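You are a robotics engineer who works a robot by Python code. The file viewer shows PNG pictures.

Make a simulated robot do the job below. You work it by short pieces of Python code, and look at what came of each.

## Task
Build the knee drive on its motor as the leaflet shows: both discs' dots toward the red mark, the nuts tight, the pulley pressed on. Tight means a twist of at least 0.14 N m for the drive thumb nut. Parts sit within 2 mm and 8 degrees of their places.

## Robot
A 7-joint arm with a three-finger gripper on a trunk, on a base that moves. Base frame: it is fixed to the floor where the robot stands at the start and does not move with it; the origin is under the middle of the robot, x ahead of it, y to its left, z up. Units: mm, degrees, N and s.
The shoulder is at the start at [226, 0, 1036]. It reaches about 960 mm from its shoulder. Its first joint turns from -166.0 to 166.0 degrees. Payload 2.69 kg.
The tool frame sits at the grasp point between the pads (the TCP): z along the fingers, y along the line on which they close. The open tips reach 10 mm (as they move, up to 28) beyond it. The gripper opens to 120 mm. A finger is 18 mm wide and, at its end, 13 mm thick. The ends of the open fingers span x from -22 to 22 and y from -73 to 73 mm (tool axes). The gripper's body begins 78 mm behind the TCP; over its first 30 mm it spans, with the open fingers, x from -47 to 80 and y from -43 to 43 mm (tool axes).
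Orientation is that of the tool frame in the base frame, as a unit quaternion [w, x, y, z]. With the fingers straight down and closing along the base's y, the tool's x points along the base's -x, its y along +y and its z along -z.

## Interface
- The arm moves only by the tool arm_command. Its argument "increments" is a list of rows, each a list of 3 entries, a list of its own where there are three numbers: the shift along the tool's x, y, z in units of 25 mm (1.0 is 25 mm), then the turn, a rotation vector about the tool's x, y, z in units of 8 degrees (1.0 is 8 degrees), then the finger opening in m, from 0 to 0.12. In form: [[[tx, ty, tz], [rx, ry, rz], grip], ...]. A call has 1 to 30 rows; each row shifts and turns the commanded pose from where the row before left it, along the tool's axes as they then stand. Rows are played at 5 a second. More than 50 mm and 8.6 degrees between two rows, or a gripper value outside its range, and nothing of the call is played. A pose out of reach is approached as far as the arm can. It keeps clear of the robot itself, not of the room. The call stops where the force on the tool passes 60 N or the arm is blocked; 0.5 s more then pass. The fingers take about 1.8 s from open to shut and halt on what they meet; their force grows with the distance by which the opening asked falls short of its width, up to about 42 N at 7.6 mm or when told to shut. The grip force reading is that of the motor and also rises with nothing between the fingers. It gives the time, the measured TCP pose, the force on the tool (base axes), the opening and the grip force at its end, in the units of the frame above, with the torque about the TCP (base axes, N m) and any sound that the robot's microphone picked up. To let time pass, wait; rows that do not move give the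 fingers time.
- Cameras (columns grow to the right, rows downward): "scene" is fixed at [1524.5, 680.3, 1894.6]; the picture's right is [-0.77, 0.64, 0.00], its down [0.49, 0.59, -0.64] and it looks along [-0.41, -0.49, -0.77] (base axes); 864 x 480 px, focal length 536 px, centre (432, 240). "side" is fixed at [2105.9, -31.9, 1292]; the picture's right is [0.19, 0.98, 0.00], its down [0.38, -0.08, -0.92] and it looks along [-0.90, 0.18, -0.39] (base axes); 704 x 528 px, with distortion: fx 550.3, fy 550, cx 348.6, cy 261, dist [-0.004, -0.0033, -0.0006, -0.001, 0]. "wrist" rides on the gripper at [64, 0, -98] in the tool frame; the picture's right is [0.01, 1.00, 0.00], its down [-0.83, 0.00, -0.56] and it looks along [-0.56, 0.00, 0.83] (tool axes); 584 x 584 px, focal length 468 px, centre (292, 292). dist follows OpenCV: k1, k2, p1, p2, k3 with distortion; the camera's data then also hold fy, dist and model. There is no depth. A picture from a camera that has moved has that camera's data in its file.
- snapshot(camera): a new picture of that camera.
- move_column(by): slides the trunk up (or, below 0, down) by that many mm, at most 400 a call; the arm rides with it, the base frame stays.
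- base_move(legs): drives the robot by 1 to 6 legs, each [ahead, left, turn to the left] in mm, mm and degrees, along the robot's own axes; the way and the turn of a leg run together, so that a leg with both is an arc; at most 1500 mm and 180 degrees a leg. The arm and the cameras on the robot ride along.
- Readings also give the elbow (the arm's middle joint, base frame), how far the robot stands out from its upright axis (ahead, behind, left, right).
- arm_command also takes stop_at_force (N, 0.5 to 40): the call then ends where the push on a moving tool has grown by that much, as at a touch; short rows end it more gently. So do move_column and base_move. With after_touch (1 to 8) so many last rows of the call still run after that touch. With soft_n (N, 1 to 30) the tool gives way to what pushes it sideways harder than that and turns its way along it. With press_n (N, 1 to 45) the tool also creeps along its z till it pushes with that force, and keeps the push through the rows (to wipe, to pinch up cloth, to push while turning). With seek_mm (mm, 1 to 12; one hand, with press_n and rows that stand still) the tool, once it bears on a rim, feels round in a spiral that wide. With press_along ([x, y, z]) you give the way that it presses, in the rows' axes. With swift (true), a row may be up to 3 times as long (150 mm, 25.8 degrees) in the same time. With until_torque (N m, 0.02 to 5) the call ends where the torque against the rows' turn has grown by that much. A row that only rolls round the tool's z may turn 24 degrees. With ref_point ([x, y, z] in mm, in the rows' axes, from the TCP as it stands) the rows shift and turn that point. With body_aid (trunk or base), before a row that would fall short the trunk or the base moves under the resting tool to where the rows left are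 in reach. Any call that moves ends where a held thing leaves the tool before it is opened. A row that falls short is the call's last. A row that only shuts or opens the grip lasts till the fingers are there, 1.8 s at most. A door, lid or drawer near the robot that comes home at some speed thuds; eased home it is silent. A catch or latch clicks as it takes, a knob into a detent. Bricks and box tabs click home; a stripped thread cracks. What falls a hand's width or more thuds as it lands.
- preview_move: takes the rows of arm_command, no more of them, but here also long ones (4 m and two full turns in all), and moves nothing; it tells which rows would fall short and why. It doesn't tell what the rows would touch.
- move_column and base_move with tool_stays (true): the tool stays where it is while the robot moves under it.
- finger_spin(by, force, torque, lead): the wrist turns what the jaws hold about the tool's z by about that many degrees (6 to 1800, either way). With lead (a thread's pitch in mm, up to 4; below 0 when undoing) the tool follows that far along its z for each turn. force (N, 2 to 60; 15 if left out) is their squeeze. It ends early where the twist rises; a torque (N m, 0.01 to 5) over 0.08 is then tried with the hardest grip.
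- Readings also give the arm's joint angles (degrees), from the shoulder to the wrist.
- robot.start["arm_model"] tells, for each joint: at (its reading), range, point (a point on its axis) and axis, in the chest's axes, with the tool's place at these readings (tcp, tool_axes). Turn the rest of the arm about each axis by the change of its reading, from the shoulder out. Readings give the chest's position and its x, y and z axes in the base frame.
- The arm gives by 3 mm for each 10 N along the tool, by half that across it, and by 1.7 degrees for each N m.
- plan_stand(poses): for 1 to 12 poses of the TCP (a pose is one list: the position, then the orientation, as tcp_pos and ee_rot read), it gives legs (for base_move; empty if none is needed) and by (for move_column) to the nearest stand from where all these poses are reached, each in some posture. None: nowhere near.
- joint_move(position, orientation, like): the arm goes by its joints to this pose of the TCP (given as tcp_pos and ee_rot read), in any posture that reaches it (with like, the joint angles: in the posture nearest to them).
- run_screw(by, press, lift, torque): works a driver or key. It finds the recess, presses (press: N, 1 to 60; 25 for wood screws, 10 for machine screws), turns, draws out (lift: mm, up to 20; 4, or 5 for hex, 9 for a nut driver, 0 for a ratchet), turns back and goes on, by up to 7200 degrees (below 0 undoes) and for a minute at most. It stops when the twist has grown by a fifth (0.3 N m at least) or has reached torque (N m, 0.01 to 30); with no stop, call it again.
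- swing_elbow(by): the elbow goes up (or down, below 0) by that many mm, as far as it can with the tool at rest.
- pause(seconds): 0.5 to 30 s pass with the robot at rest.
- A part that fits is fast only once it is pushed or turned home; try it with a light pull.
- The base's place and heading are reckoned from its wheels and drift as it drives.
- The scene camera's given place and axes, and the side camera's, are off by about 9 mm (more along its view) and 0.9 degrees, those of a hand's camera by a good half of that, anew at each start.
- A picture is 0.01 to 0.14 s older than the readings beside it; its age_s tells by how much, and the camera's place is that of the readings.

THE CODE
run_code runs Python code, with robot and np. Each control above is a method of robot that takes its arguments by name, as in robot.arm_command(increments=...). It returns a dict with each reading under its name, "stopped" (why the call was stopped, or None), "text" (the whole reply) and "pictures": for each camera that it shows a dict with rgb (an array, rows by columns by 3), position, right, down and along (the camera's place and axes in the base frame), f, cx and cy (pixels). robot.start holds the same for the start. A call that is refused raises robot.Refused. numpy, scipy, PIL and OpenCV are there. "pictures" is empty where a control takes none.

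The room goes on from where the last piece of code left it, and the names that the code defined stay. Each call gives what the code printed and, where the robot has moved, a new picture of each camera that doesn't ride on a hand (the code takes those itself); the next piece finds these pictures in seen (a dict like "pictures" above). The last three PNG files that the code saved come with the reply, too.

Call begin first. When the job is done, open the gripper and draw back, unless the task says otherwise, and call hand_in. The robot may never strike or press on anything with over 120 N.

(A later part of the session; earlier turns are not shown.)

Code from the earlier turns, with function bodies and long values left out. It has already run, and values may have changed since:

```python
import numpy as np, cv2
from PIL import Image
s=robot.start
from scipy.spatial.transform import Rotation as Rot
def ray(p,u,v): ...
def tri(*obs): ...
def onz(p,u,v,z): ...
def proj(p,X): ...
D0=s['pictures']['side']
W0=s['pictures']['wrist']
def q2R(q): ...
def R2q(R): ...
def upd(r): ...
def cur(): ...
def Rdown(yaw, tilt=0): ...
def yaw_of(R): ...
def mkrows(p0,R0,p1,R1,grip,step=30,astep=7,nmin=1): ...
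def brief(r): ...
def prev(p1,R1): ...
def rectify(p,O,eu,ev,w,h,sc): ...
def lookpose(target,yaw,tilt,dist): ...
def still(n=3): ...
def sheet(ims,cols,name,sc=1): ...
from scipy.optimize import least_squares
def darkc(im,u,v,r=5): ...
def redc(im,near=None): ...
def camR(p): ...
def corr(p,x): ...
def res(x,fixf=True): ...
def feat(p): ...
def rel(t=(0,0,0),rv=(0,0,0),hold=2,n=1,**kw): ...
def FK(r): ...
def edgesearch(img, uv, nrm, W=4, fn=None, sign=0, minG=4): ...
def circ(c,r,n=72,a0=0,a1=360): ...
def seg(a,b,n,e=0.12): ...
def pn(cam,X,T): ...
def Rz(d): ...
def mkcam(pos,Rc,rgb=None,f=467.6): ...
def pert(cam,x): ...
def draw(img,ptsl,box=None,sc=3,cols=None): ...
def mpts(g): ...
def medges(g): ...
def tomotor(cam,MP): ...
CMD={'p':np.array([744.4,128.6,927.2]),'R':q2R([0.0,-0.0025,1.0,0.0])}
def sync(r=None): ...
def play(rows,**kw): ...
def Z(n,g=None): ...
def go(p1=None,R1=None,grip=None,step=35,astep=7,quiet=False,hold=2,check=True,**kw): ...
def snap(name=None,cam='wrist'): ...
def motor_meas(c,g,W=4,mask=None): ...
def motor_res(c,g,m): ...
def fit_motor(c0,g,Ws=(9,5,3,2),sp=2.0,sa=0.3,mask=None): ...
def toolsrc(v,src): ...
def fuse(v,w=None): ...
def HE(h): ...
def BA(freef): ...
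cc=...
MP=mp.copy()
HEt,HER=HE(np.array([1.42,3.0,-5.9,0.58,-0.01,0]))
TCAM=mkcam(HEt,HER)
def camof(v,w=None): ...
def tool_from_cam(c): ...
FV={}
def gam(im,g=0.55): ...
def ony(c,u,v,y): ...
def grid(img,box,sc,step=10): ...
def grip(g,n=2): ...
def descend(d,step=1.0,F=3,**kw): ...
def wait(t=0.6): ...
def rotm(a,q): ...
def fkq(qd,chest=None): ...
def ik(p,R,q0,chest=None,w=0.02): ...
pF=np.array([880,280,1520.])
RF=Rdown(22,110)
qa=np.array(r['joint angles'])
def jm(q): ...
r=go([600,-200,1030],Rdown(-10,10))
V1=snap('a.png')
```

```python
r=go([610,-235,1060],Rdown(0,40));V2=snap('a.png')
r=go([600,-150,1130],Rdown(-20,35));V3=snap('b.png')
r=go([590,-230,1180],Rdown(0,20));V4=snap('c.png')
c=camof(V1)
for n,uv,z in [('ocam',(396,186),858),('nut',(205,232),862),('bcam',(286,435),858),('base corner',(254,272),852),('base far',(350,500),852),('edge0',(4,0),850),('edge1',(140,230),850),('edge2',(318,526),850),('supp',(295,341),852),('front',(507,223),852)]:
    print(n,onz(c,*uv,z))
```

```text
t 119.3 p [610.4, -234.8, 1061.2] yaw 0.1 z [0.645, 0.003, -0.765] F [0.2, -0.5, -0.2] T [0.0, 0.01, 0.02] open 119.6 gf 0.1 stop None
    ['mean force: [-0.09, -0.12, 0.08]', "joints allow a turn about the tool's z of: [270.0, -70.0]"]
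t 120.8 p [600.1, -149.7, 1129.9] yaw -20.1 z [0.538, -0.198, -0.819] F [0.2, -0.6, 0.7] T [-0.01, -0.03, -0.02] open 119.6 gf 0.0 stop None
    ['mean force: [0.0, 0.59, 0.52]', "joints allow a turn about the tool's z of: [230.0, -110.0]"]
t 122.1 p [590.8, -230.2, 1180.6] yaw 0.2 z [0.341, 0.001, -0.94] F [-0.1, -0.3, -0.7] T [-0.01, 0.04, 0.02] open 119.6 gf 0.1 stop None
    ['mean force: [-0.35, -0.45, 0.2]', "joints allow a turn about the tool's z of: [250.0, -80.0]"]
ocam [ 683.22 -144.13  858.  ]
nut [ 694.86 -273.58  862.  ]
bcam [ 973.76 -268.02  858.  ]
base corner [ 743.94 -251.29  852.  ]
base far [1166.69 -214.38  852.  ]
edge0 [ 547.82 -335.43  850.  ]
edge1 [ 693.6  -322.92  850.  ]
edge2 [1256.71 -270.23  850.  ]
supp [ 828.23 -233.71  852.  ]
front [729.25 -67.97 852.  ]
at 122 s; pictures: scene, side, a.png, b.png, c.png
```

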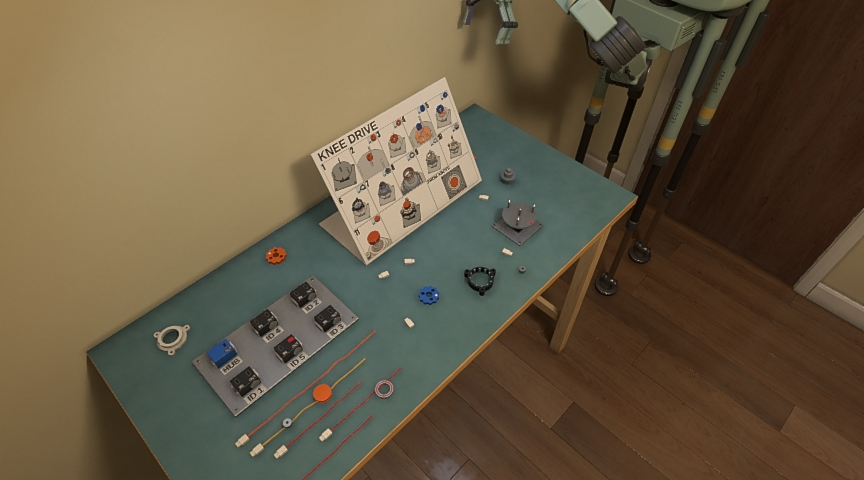

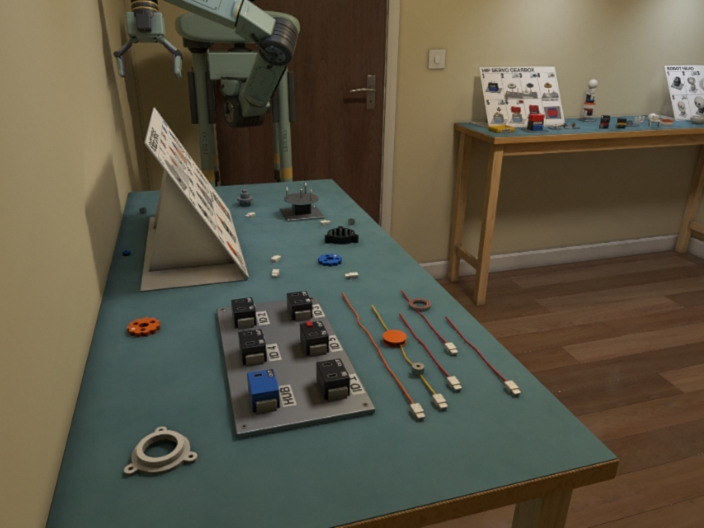

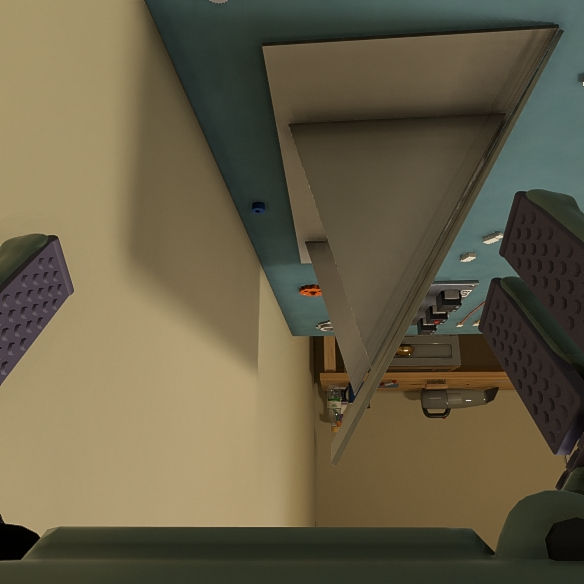

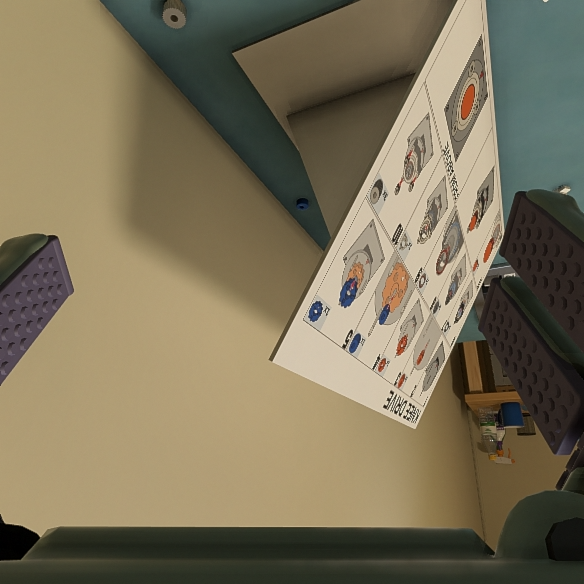

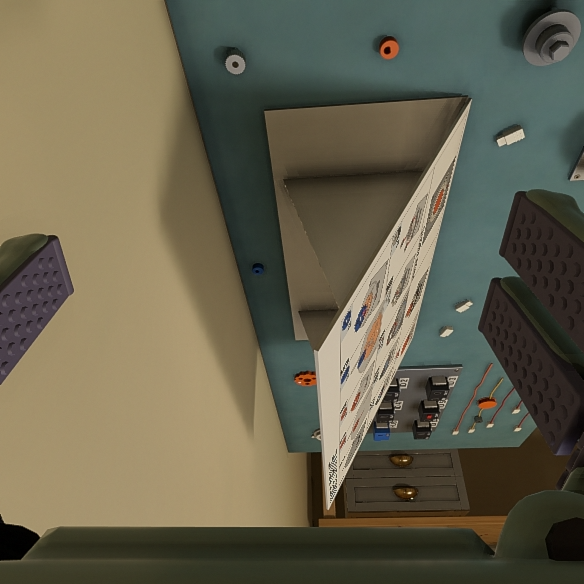

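```python
c1,c2,c3,c4=[camof(v) for v in (V1,V2,V3,V4)]
TY=5.22
def T(X): # start frame -> table axes, origin at the motor axis, z as is
    X=np.array(X,float);return (X-np.array([MP[0],MP[1],0]))@Rz(TY)
def show(n,t): print(n,t[0],T(t[0]),t[1])
show('top near',tri((c2,333,463),(c3,271,361),(c4,316,350)))
show('top far',tri((c3,415,429),(c4,329,511)))
show('base corner',tri((c1,254,272),(c2,263,45),(c3,233,53),(c4,264,111)))
show('base far',tri((c1,350,500),(c2,301,263),(c4,295,339)))
show('bcam',tri((c1,286,435),(c2,258,210),(c3,302,206),(c4,258,270)))
show('nut',tri((c1,205,232),(c3,175,18),(c4,235,64)))
show('ocam',tri((c1,396,186),(c4,389,49)))
show('front',tri((c2,561,29),(c4,471,98)))
show('shadow',tri((c2,128,262),(c3,118,222),(c4,163,215),(c1,100,470)))
show('odisc',tri((c2,311,291),(c4,306,380)))
w0=mkcam(np.array(s['tcp_pos'])+q2R(s['ee_rot'])@HEt,q2R(s['ee_rot'])@HER)
for uv in [(82,224),(52,142),(24,65)]: print('skirting foot',T(onz(w0,*uv,0)))
for c_,uv in [(c1,(4,0)),(c1,(318,526)),(c4,(289,451)),(w0,(237,226)),(w0,(284,520)),(w0,(62,240))]: print('edge',T(onz(c_,*uv,850)))
Image.fromarray(np.hstack([grid(gam(W0['rgb']),(0,0,150,260),4),grid(gam(V4['rgb']),(240,280,390,540),4)])).save('a.png')
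Image.fromarray(grid(gam(D0['rgb']),(0,60,260,528),3,20)).save('b.png')
```

```text
top near [ 741.73 -210.2  1114.07] [ -59.72 -325.33 1114.07] [0.45, 0.46, 0.69]
top far [1164.42 -172.98 1115.43] [ 364.6  -326.72 1115.43] [0.74, 0.74]
base corner [ 745.81 -251.4   851.1 ] [ -59.4  -366.73  851.1 ] [0.9, 1.24, 0.33, 1.09]
base far [1157.86 -215.36  855.29] [ 354.22 -368.33  855.29] [1.46, 0.53, 1.99]
bcam [ 975.64 -268.57  857.88] [ 167.91 -404.74  857.88] [0.88, 0.72, 0.28, 0.69]
nut [ 697.76 -275.16  857.99] [-109.42 -386.02  857.99] [0.19, 0.47, 0.35]
ocam [ 685.84 -143.76  853.49] [-109.33 -254.08  853.49] [0.31, 0.31]
front [728.79 -60.88 854.55] [ -59.02 -175.45  854.55] [0.17, 0.17]
shadow [ 722.51 -316.19 1014.27] [ -88.5  -429.14 1014.27] [0.54, 3.41, 2.32, 1.94]
odisc [1309.9  -193.54  853.93] [ 507.61 -360.43  853.93] [0.61, 0.61]
skirting foot [  17.06 -415.19    0.  ]
skirting foot [-215.26 -415.96    0.  ]
skirting foot [-396.79 -416.16    0.  ]
edge [-264.22 -432.4   850.  ]
edge [ 447.67 -431.97  850.  ]
edge [ 929.9  -430.83  850.  ]
edge [-322.03  166.08  850.  ]
edge [131.83 163.5  850.  ]
edge [-322.44    7.65  850.  ]
at 122 s; pictures: a.png, b.png
```

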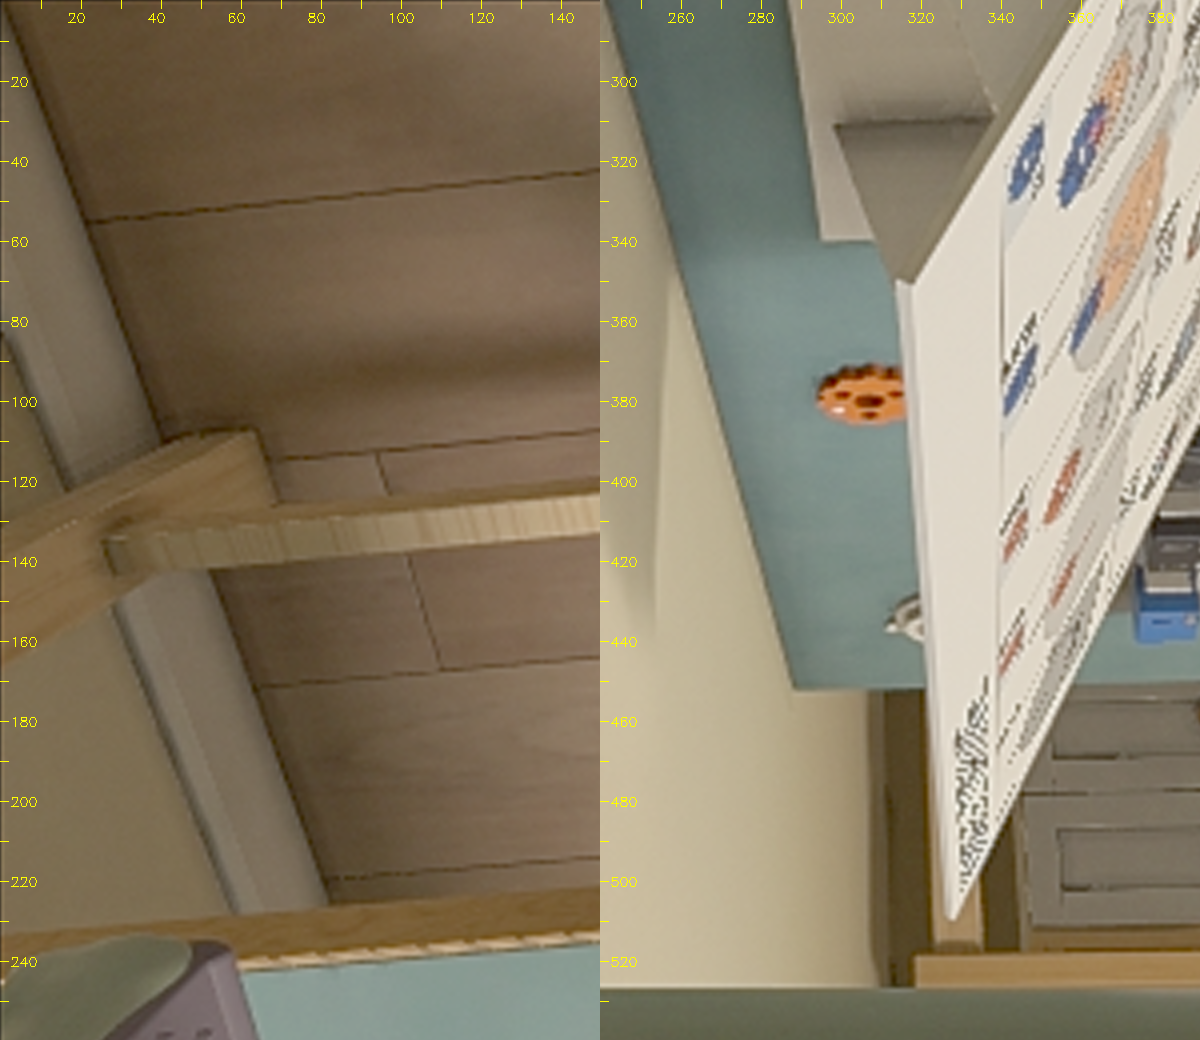

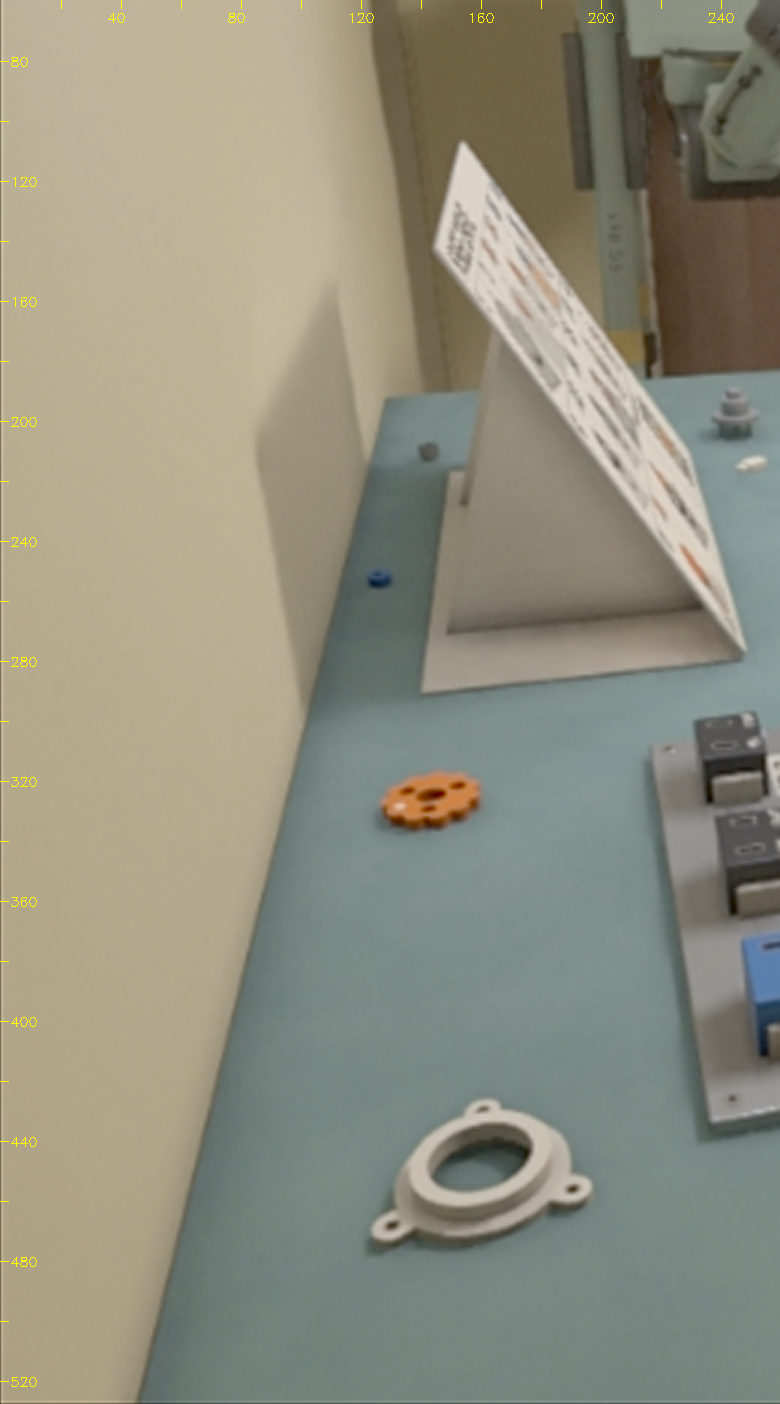

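```python
def Wd(X,Y,z): 
    a=Rz(MP[3])@np.array([X,Y,0.]);return np.array([MP[0]+a[0],MP[1]+a[1],z])
def T(X): return (np.array(X,float)-np.array([MP[0],MP[1],0]))@Rz(MP[3])
def RT(yaw,tilt=0): return Rdown(yaw+MP[3],tilt)
sync()
r=go(Wd(-200,-230,1050),RT(-45,0),grip=0.06)
r=go(Wd(-150,-240,950),RT(-90,0));print(r['joint angles'],r['elbow'])
V1=snap('a.png')
r=go(Wd(-135,-252,905),RT(-90,0));print(r['joint angles'],r['elbow'])
V2=snap('b.png')
```

```text
t 124.1 p [593.6, -127.9, 1050.0] yaw -40.1 z [0.002, -0.007, -1.0] F [0.2, 1.7, -0.7] T [-0.01, 0.02, 0.0] open 59.6 gf 0.0 stop None
    ['mean force: [0.41, 0.37, -0.1]', "joints allow a turn about the tool's z of: [210.0, -140.0]"]
t 126.1 p [643.8, -132.6, 949.8] yaw -85.2 z [-0.003, -0.0, -1.0] F [0.3, -0.3, 0.2] T [0.02, 0.0, 0.03] open 59.6 gf 0.0 stop None
    ['mean force: [0.23, -0.1, -0.47]', "joints allow a turn about the tool's z of: [160.0, -190.0]"]
[-39.5, 100.8, 74.5, 111.4, -106.1, -100.3, 10.4] [518.5, 198.5, 1112.9]
t 127.1 p [659.1, -144.8, 905.0] yaw -85.2 z [-0.003, -0.0, -1.0] F [1.0, 0.5, 0.4] T [-0.01, -0.03, 0.01] open 59.6 gf 0.1 stop None
    ['mean force: [0.07, -0.2, -0.84]', "joints allow a turn about the tool's z of: [160.0, -190.0]"]
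[-37.4, 98.0, 79.8, 110.2, -101.3, -96.7, 11.0] [529.8, 185.7, 1089.7]
at 127 s; pictures: scene, side, a.png, b.png
```

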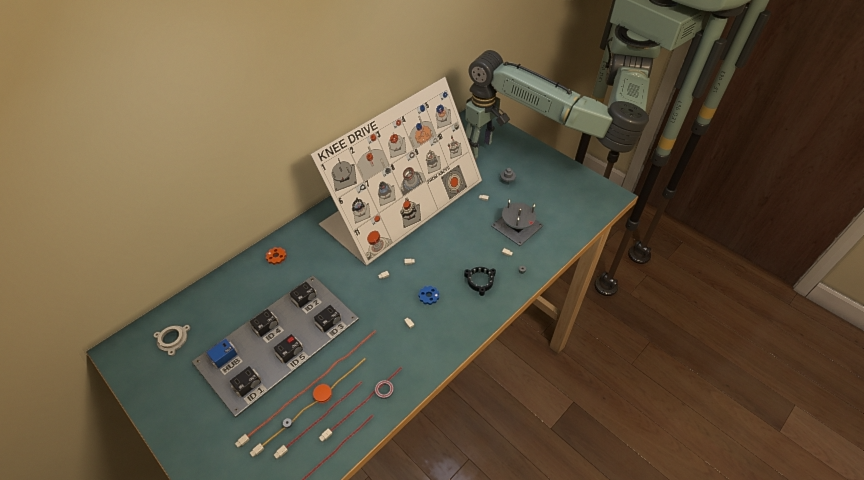

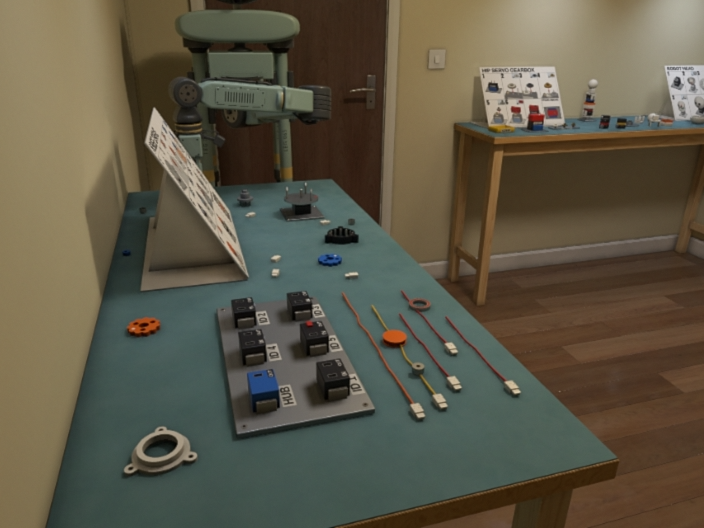

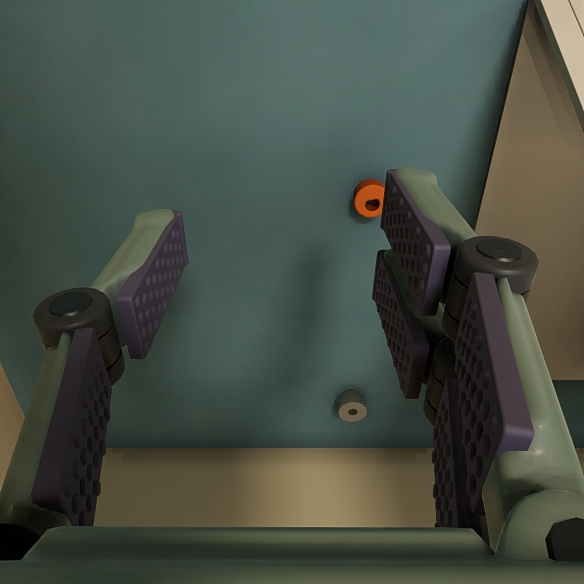

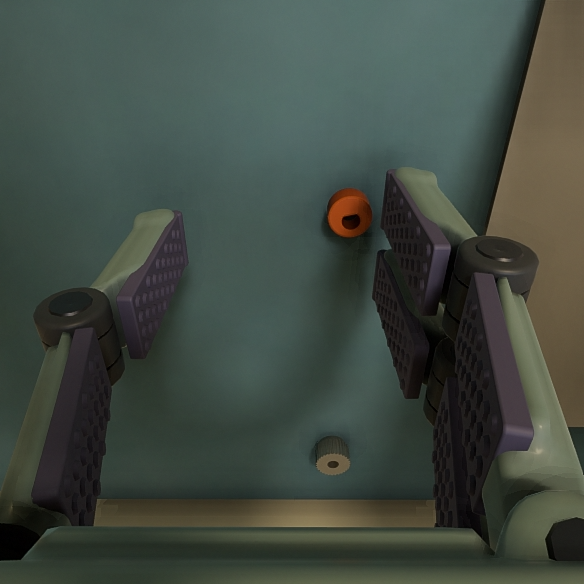

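```python
ZT=850.1
def cat(E): return np.vstack([e[0] for e in E]),np.vstack([e[1] for e in E])
def fit(model,x0,cams,sig,Ws=(6,4,2.5,2),mask=None,fn=None,verbose=True,minG=4):
    # model(x,cam)->(X,T); sig: prior sigmas
    x0=np.array(x0,float);x=x0.copy();sig=np.array(sig,float);free=sig>0
    for W in Ws:
        ms=[]
        for c in cams:
            X,Tg=model(x,c);uv,n=pn(c,X,Tg);d,b,ok=edgesearch(c['rgb'],uv,n,W,fn=fn,minG=minG);ok&=uv[:,1]<522
            if mask is not None: ok&=mask(uv,c)
            ms.append((ok,uv+d[:,None]*n,n))
        def rs(y):
            xx=x0.copy();xx[free]=y
            return np.concatenate([(((proj(c,model(xx,c)[0])-q)*n).sum(1)[ok])/0.4 for c,(ok,q,n) in zip(cams,ms)]+[(y-x0[free])/sig[free]])
        so=least_squares(rs,x[free],loss='cauchy',f_scale=max(1.2,W/2),diff_step=None);x=x0.copy();x[free]=so.x
    e=so.fun[:-free.sum()]
    if verbose: print('fit',x,'inl',int((np.abs(e)<2).sum()),'/',len(e),'of',sum(len(m[0]) for m in ms),'med %.2f px'%(np.median(np.abs(e))*.4))
    return x
def nearside(c,ctr):
    d=c['position']-ctr;return np.degrees(np.arctan2(d[1],d[0]))
def cam_model(x,c,bottom=True):
    # centre x,y, top z, angle of the flat's normal, R, height, e (hole offset against the flat's normal), hole r, flat distance
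    cx,cy,z,a,Rc,h,e,rh,df=x;n=np.array([np.cos(np.radians(a)),np.sin(np.radians(a)),0]);t=np.array([-n[1],n[0],0])
    C=np.array([cx,cy,z]);H=C-e*n;al=np.degrees(np.arccos(np.clip(df/rh,-1,1)));hw=np.sqrt(max(rh*rh-df*df,.01))
    E=[circ(C,Rc,40),circ(H,rh,16,a+al+8,a+360-al-8),seg(H+df*n-hw*t,H+df*n+hw*t,7,.18)]
    if bottom: b=nearside(c,C);E.append(circ(C-[0,0,h],Rc,12,b-60,b+60))
    return cat(E)
def overlay(model,x,cams,name,half=45,sc=6,g=0.7):
    o=[]
    for c in cams:
        uv=proj(c,model(x,c)[0]);m=(uv.max(0)+uv.min(0))/2;b=(int(m[0]-half),int(m[1]-half),int(m[0]-half)+2*half,int(m[1]-half)+2*half)
        o.append(np.vstack([draw(gam(c['rgb'],g),[],b,sc),draw(gam(c['rgb'],g),[uv],b,sc)]))
    Image.fromarray(np.hstack(o)).save(name)
c2=camof(V2);C=onz(c2,350,217,ZT+8);H=onz(c2,351,222,ZT+8);print(C,H,T(C))
xo=fit(cam_model,[C[0],C[1],ZT+8,95,8,8,2,3.2,2.2],[c2],[3,3,0,30,2,2,1,1,1])
overlay(cam_model,xo,[c2],'a.png',40,7);print(T(xo[:3]))
```

```text
[ 683.43 -145.36  858.1 ] [ 684.08 -147.21  858.1 ] [-111.9  -255.44  858.1 ]
fit [ 683.33 -145.27  858.1   108.07    7.71    7.52    1.58    3.21    2.26] inl 75 / 75 of 75 med 0.09 px
[-111.99 -255.34  858.1 ]
at 127 s; pictures: a.png
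```

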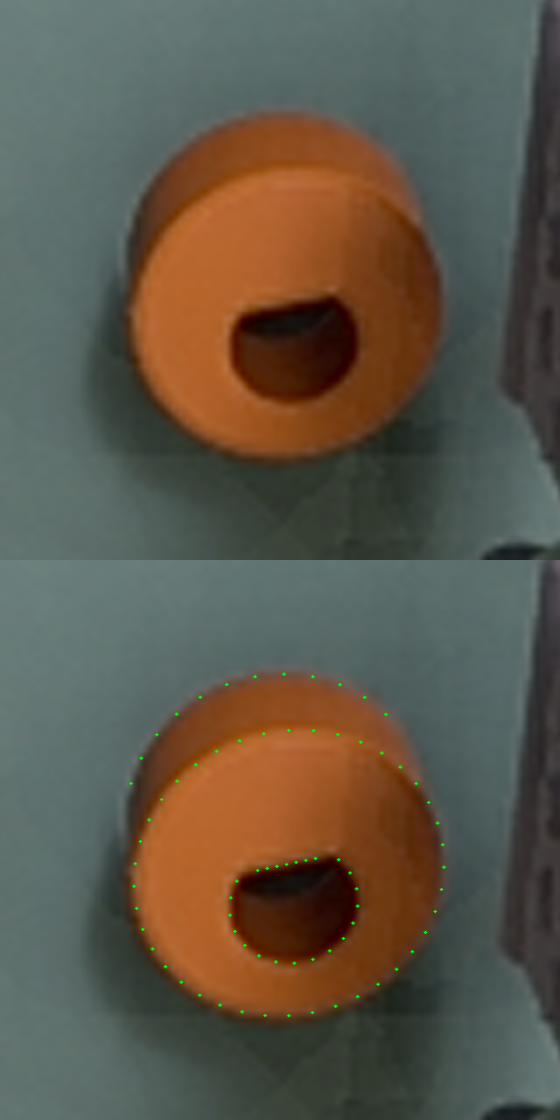

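```python
go(Wd(-122,-255.3,900),RT(-90),grip=0.052,stop_at_force=5)
r=go(Wd(-122,-255.3,879.6),RT(-90),step=3,stop_at_force=4)
if not r['stopped']:
    rows=[[[0,0,0],[0,0,0],g] for g in np.arange(0.048,0.0105,-0.0035)]
    r=play(rows+Z(4,0.011));brief(r)
    snap('a.png')
    r=go(Wd(-135,-250,905),RT(-90),step=8)
    snap('b.png')
```

```text
t 128.2 p [673.8, -145.9, 899.9] yaw -85.2 z [-0.003, -0.0, -1.0] F [0.8, 0.1, 0.2] T [0.03, 0.01, -0.01] open 51.5 gf 0.1 stop None
    ['mean force: [0.25, 0.21, 0.34]', "joints allow a turn about the tool's z of: [160.0, -190.0]"]
t 130.2 p [673.1, -146.4, 879.3] yaw -85.2 z [-0.001, 0.001, -1.0] F [-0.1, -0.1, -0.2] T [-0.03, -0.01, 0.02] open 51.5 gf 0.1 stop None
    ['mean force: [0.05, 0.04, -0.36]', "joints allow a turn about the tool's z of: [160.0, -190.0]"]
t 133.6 p [673.2, -146.4, 879.3] yaw -85.2 z [-0.001, 0.001, -1.0] F [-0.3, 0.3, -0.5] T [-0.01, -0.03, 0.03] open 14.0 gf 14.5 stop None
    ['mean force: [0.02, -0.09, -0.07]', "joints allow a turn about the tool's z of: [160.0, -190.0]"]
t 134.9 p [660.1, -143.6, 904.2] yaw -85.2 z [-0.001, -0.001, -1.0] F [-0.4, 0.0, 0.5] T [-0.02, -0.01, -0.01] open 14.0 gf 14.7 stop None
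    ['mean force: [-0.07, 0.0, -0.11]', "joints allow a turn about the tool's z of: [160.0, -190.0]"]
at 135 s; pictures: scene, side, a.png, b.png
```

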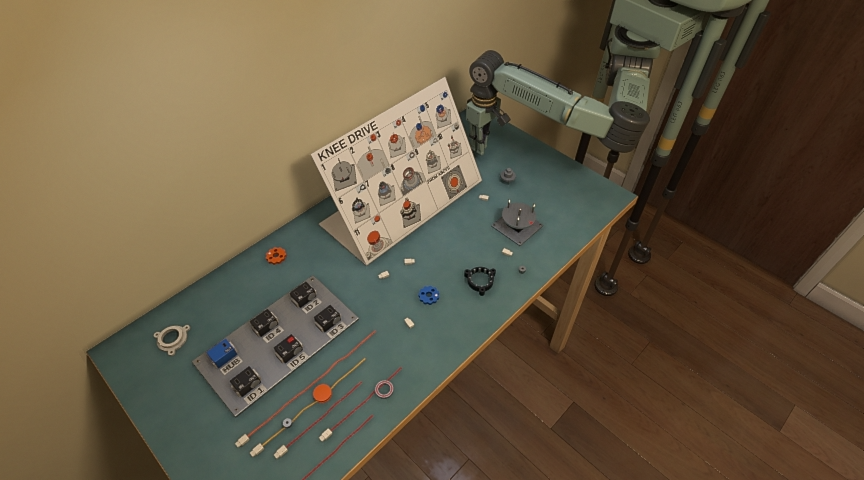

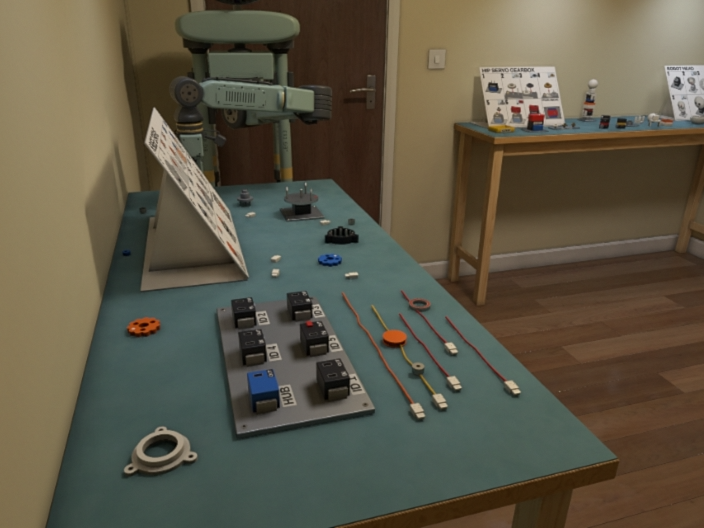

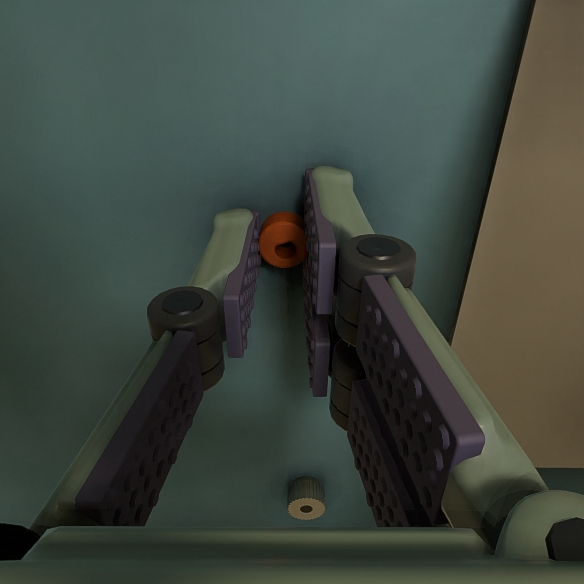

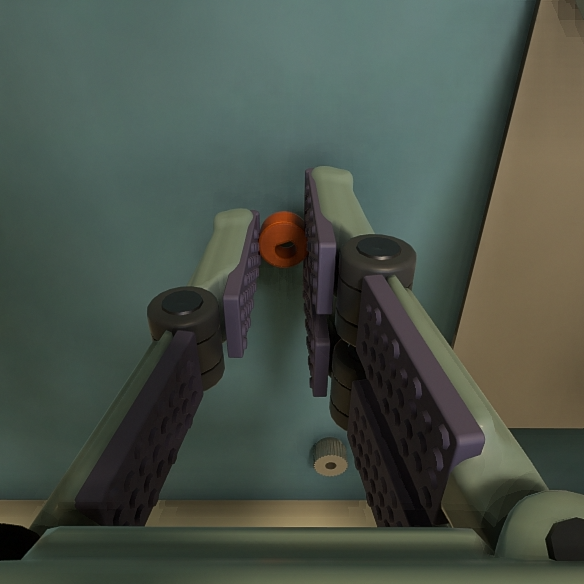

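```python
go(Wd(-170,-240,970),RT(-90),quiet=True)
go(Wd(-180,10,970),RT(-60),quiet=True)
go(Wd(-180,10,886),RT(-60),quiet=True,step=20)
r=descend(9,0.6,2.5);brief(r)
grip(0.03)
go(Wd(-180,10,905),RT(-60),quiet=True,step=10)
grip(0.05)
Vs=[snap()]
for yw in (-120,0):
    go(Wd(-180,10,905),RT(yw),quiet=True);Vs.append(snap())
p1,R1=lookpose(Wd(-180,10,855),MP[3],-30,165);go(p1,R1);Vs.append(snap())
sheet([v['rgb'] for v in Vs],2,'a.png')
```

```text
t 143.1 p [593.5, 113.0, 878.9] yaw -55.3 z [0.002, -0.001, -1.0] F [0.5, 0.5, -0.4] T [0.01, -0.02, 0.01] open 14.0 gf 14.7 stop stopped in row 14: the force on the tool changed by as much as was asked; the commanded pose now lies on the row's line, as far along as the tool got
    ["joints allow a turn about the tool's z of: [160.0, -160.0]", "stopped in row 14: the force on the tool changed by as much as was asked; the commanded pose now lies on the row's line, as far along as the tool got"]
t 154.6 p [586.2, 112.7, 903.2] yaw 5.5 z [-0.497, -0.049, -0.867] F [1.0, 0.1, -0.9] T [0.0, 0.01, 0.01] open 50.5 gf 0.0 stop None
    ['mean force: [0.02, 0.23, -0.14]', "joints allow a turn about the tool's z of: [220.0, -140.0]"]
at 155 s; pictures: scene, side, a.png
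```

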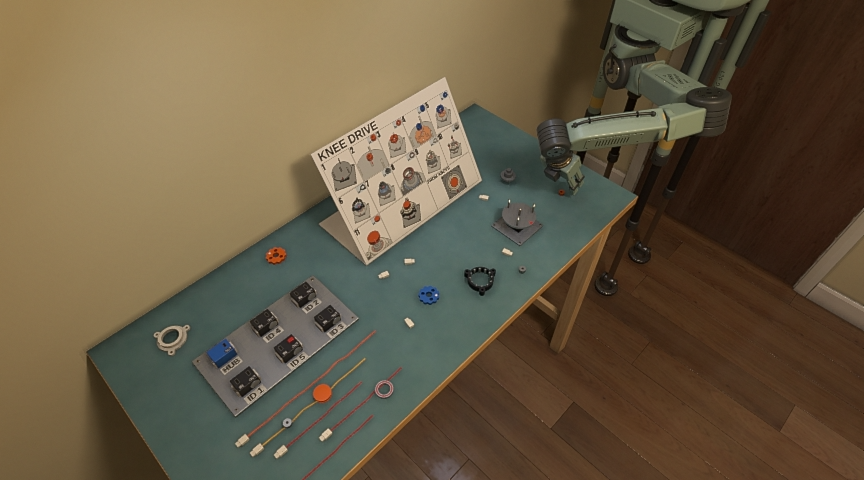

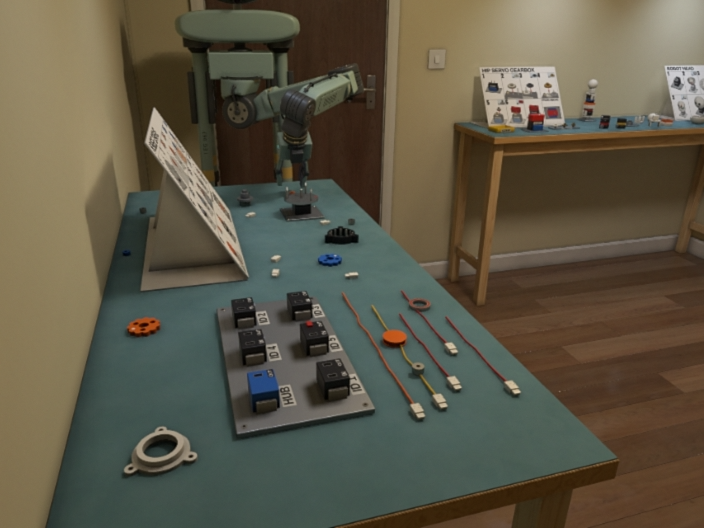

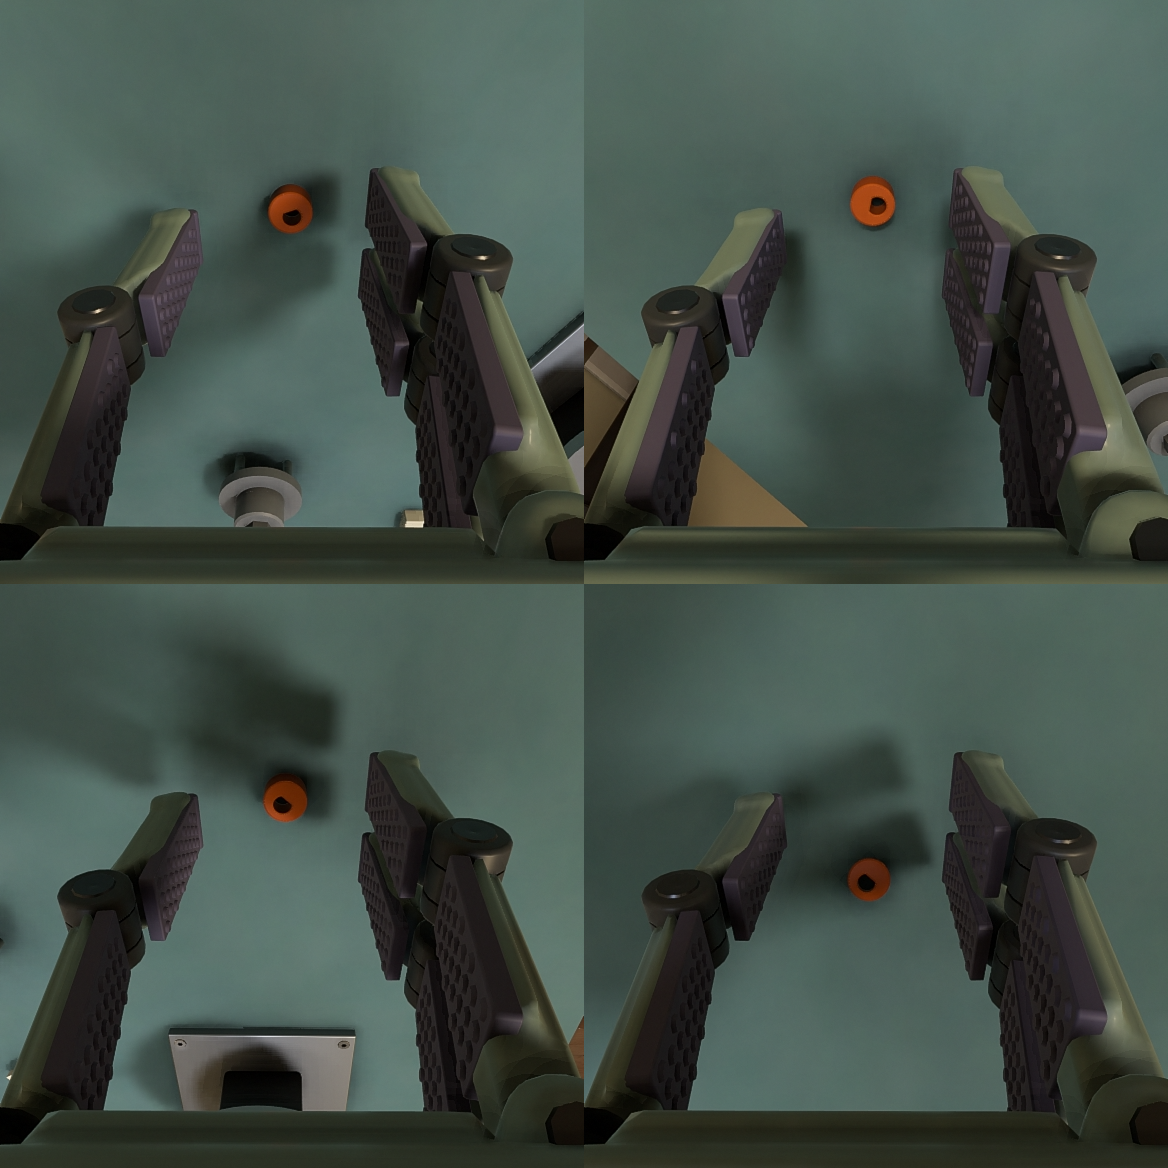

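```python
def filt(v,gain=0.4):
    p,R=fuse(v);dp=p-CMD['p'];dr=Rot.from_matrix(R@CMD['R'].T).as_rotvec()
    CMD['p']=CMD['p']+gain*dp;CMD['R']=Rot.from_rotvec(dr*min(1,gain*1.5)).as_matrix()@CMD['R'];return dp,np.degrees(dr)
D=[(fuse(v)[0]-v['cmd'][0],np.degrees(Rot.from_matrix(fuse(v)[1]@v['cmd'][1].T).as_rotvec())) for v in Vs]
for d in D:print(d)
def orange(F): return F[...,0]-F[...,1]*0.7-F[...,2]*0.3
cs=[camof(v) for v in Vs]
for c,uv in zip(cs,[(290,214),(288,205),(286,218),(285,297)]):
    C=onz(c,*uv,ZT+8);x=fit(cam_model,[C[0],C[1],ZT+8,138,7.7,7.5,1.6,3.2,2.25],[c],[3,3,0,30,2,.5,1,1,1],Ws=(4,3,2,2))
xo=fit(cam_model,x,cs,[3,3,3,30,2,2,1,1,1],Ws=(5,3,2))
def shaft_model(x,c):
    a,r,df,z,ox,oy=x;n=np.array([np.cos(np.radians(a)),np.sin(np.radians(a)),0]);t=np.array([-n[1],n[0],0]);H=np.array([ox,oy,z])
    al=np.degrees(np.arccos(np.clip(df/r,-1,1)));hw=np.sqrt(max(r*r-df*df,.01))
    return cat([circ(H,r,16,a+al+8,a+360-al-8),seg(H+df*n-hw*t,H+df*n+hw*t,7,.18)])
sv=[cc[4],cc[13],cc[0],cc[12]]
xs=fit(shaft_model,[180,2.1,1.3,21.5,0,0],sv,[20,1,1,1,1,1],Ws=(2,1.5,1.5))
overlay(shaft_model,xs,sv,'a.png',20,10)
```

```text
(array([-0.84, -0.08, -0.86]), array([-0.02, -0.06,  0.01]))
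(array([-0.62, -0.75, -0.85]), array([-0.04,  0.05,  0.13]))
(array([-0.38, -0.24, -0.77]), array([0.08, 0.19, 0.55]))
(array([-0.62,  0.  ,  1.  ]), array([-0.08, -0.15,  0.19]))
fit [593.19 113.95 858.1  143.96   7.65   7.5    1.6    3.19   2.23] inl 75 / 75 of 75 med 0.07 px
fit [593.83 113.36 858.1  143.1    7.65   7.44   1.5    3.21   2.25] inl 75 / 75 of 75 med 0.05 px
fit [593.02 113.84 858.1  145.52   7.63   7.37   1.55   3.21   2.21] inl 74 / 74 of 75 med 0.09 px
fit [593.09 113.93 858.1  145.98   7.67   7.42   1.61   3.2    2.29] inl 74 / 75 of 75 med 0.08 px
fit [593.18 113.87 857.89 145.03   7.66   7.4    1.6    3.2    2.27] inl 238 / 297 of 300 med 0.19 px
fit [180.11   2.     1.36  21.67   0.04   0.01] inl 92 / 92 of 92 med 0.06 px
at 155 s; pictures: a.png
```

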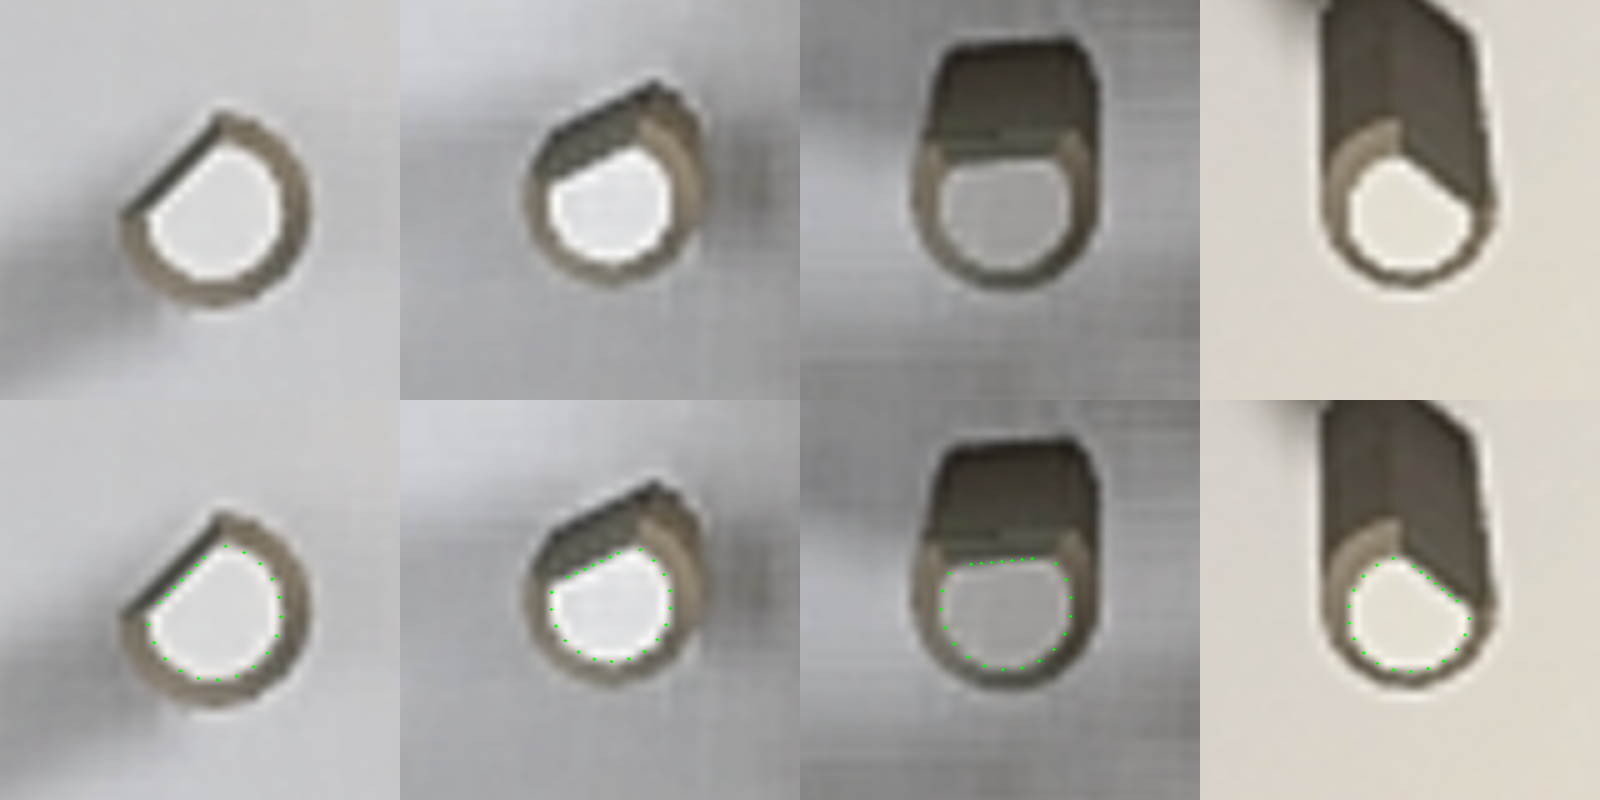

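```python
def onx(c,u,v,x):
    o,d=ray(c,u,v);return o+d*(x-o[0])/d[0]
print('knuckle L',onx(TCAM,45,303,10.5),onx(TCAM,181,301,10.5),'R',onx(TCAM,529,252,23.5),onx(TCAM,386,246,23.5))
print('knuckle edge',onx(TCAM,143,305,10),onx(TCAM,212,305,10),'tip back',onx(TCAM,210,218,8),'pad top',ony(TCAM,111,301,-35.3),ony(TCAM,121,361,-35.3))
def fingermask(op,mg=2.0):
    M=np.zeros((584,584),np.uint8);h=op/2;zt=28-18*max(0,(op-35)/85)**2
    for sg,(xa,xb) in ((-1,(-10,10)),(1,(-23,23))):
        def box(y0,y1,z0,z1,e=0): return [(x,sg*y,z) for x in (xa-e,xb+e) for y in (y0,y1) for z in (z0,z1)]
        for pts in (box(h-0.3,h+14,zt-3,zt+0.5)+box(h-0.3,h+21,zt-37,zt-30), box(h+3,h+27,zt-55,zt-32,1), box(h+2,h+27,zt-52,zt-45,1)+box(18,48,-72,-66,2)):
            uv=proj(TCAM,np.array(pts,float));cv2.fillConvexPoly(M,cv2.convexHull(np.round(uv).astype(np.int32)),1)
    M[524:]=1
    k=int(2*mg+1);return cv2.dilate(M,np.ones((k,k),np.uint8))
def maskfn(M):
    def f(uv,c=None):
        i=np.clip(np.round(uv).astype(int),0,583);return M[i[:,1],i[:,0]]==0
    return f
def outline(im,M):
    o=im.copy();cn,_=cv2.findContours(M,cv2.RETR_LIST,cv2.CHAIN_APPROX_NONE);cv2.drawContours(o,cn,-1,(255,255,0),1);return o
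sheet([outline(gam(FV[k]['rgb']),fingermask(FV[k]['r']['opening'])) for k in (0.07,0.048,0.016)],3,'a.png')
CMD['p']=CMD['p']+np.mean([d[0] for d in D],0);CMD['R']=Rot.from_rotvec(np.radians(np.mean([d[1] for d in D],0))).as_matrix()@CMD['R']
Rg=Rdown(xo[3]-180-60)
go([xo[0],xo[1],905],Rg,grip=0.03,quiet=True)
go([xo[0],xo[1],879.3],Rg,step=4,stop_at_force=4,quiet=True)
vb=snap();print(filt(vb))
r=play([[[0,0,0],[0,0,0],g] for g in (0.026,0.022,0.018,0.014)]+Z(5,0.009));brief(r)
vg=snap('b.png')
```

```text
knuckle L [ 10.5  -47.42 -25.21] [ 10.5  -19.64 -24.29] R [ 23.5   48.09 -26.45] [ 23.5   21.44 -24.26]
knuckle edge [ 10.   -27.39 -25.08] [ 10.   -13.15 -24.98] tip back [  8.  -20.7  22.7] pad top [  8.76 -35.3  -21.85] [ -6.05 -35.3  -24.3 ]
(array([ 0.57, -0.17,  0.39]), array([ 0.3 , -0.16,  0.31]))
t 162.8 p [593.4, 113.0, 879.5] yaw -94.6 z [0.0, 0.0, -1.0] F [0.1, -0.3, -0.1] T [-0.05, -0.04, -0.03] open 13.9 gf 22.2 stop None
    ['mean force: [-0.12, -0.07, -0.15]', "joints allow a turn about the tool's z of: [120.0, -170.0]"]
at 163 s; pictures: scene, side, a.png, b.png
```

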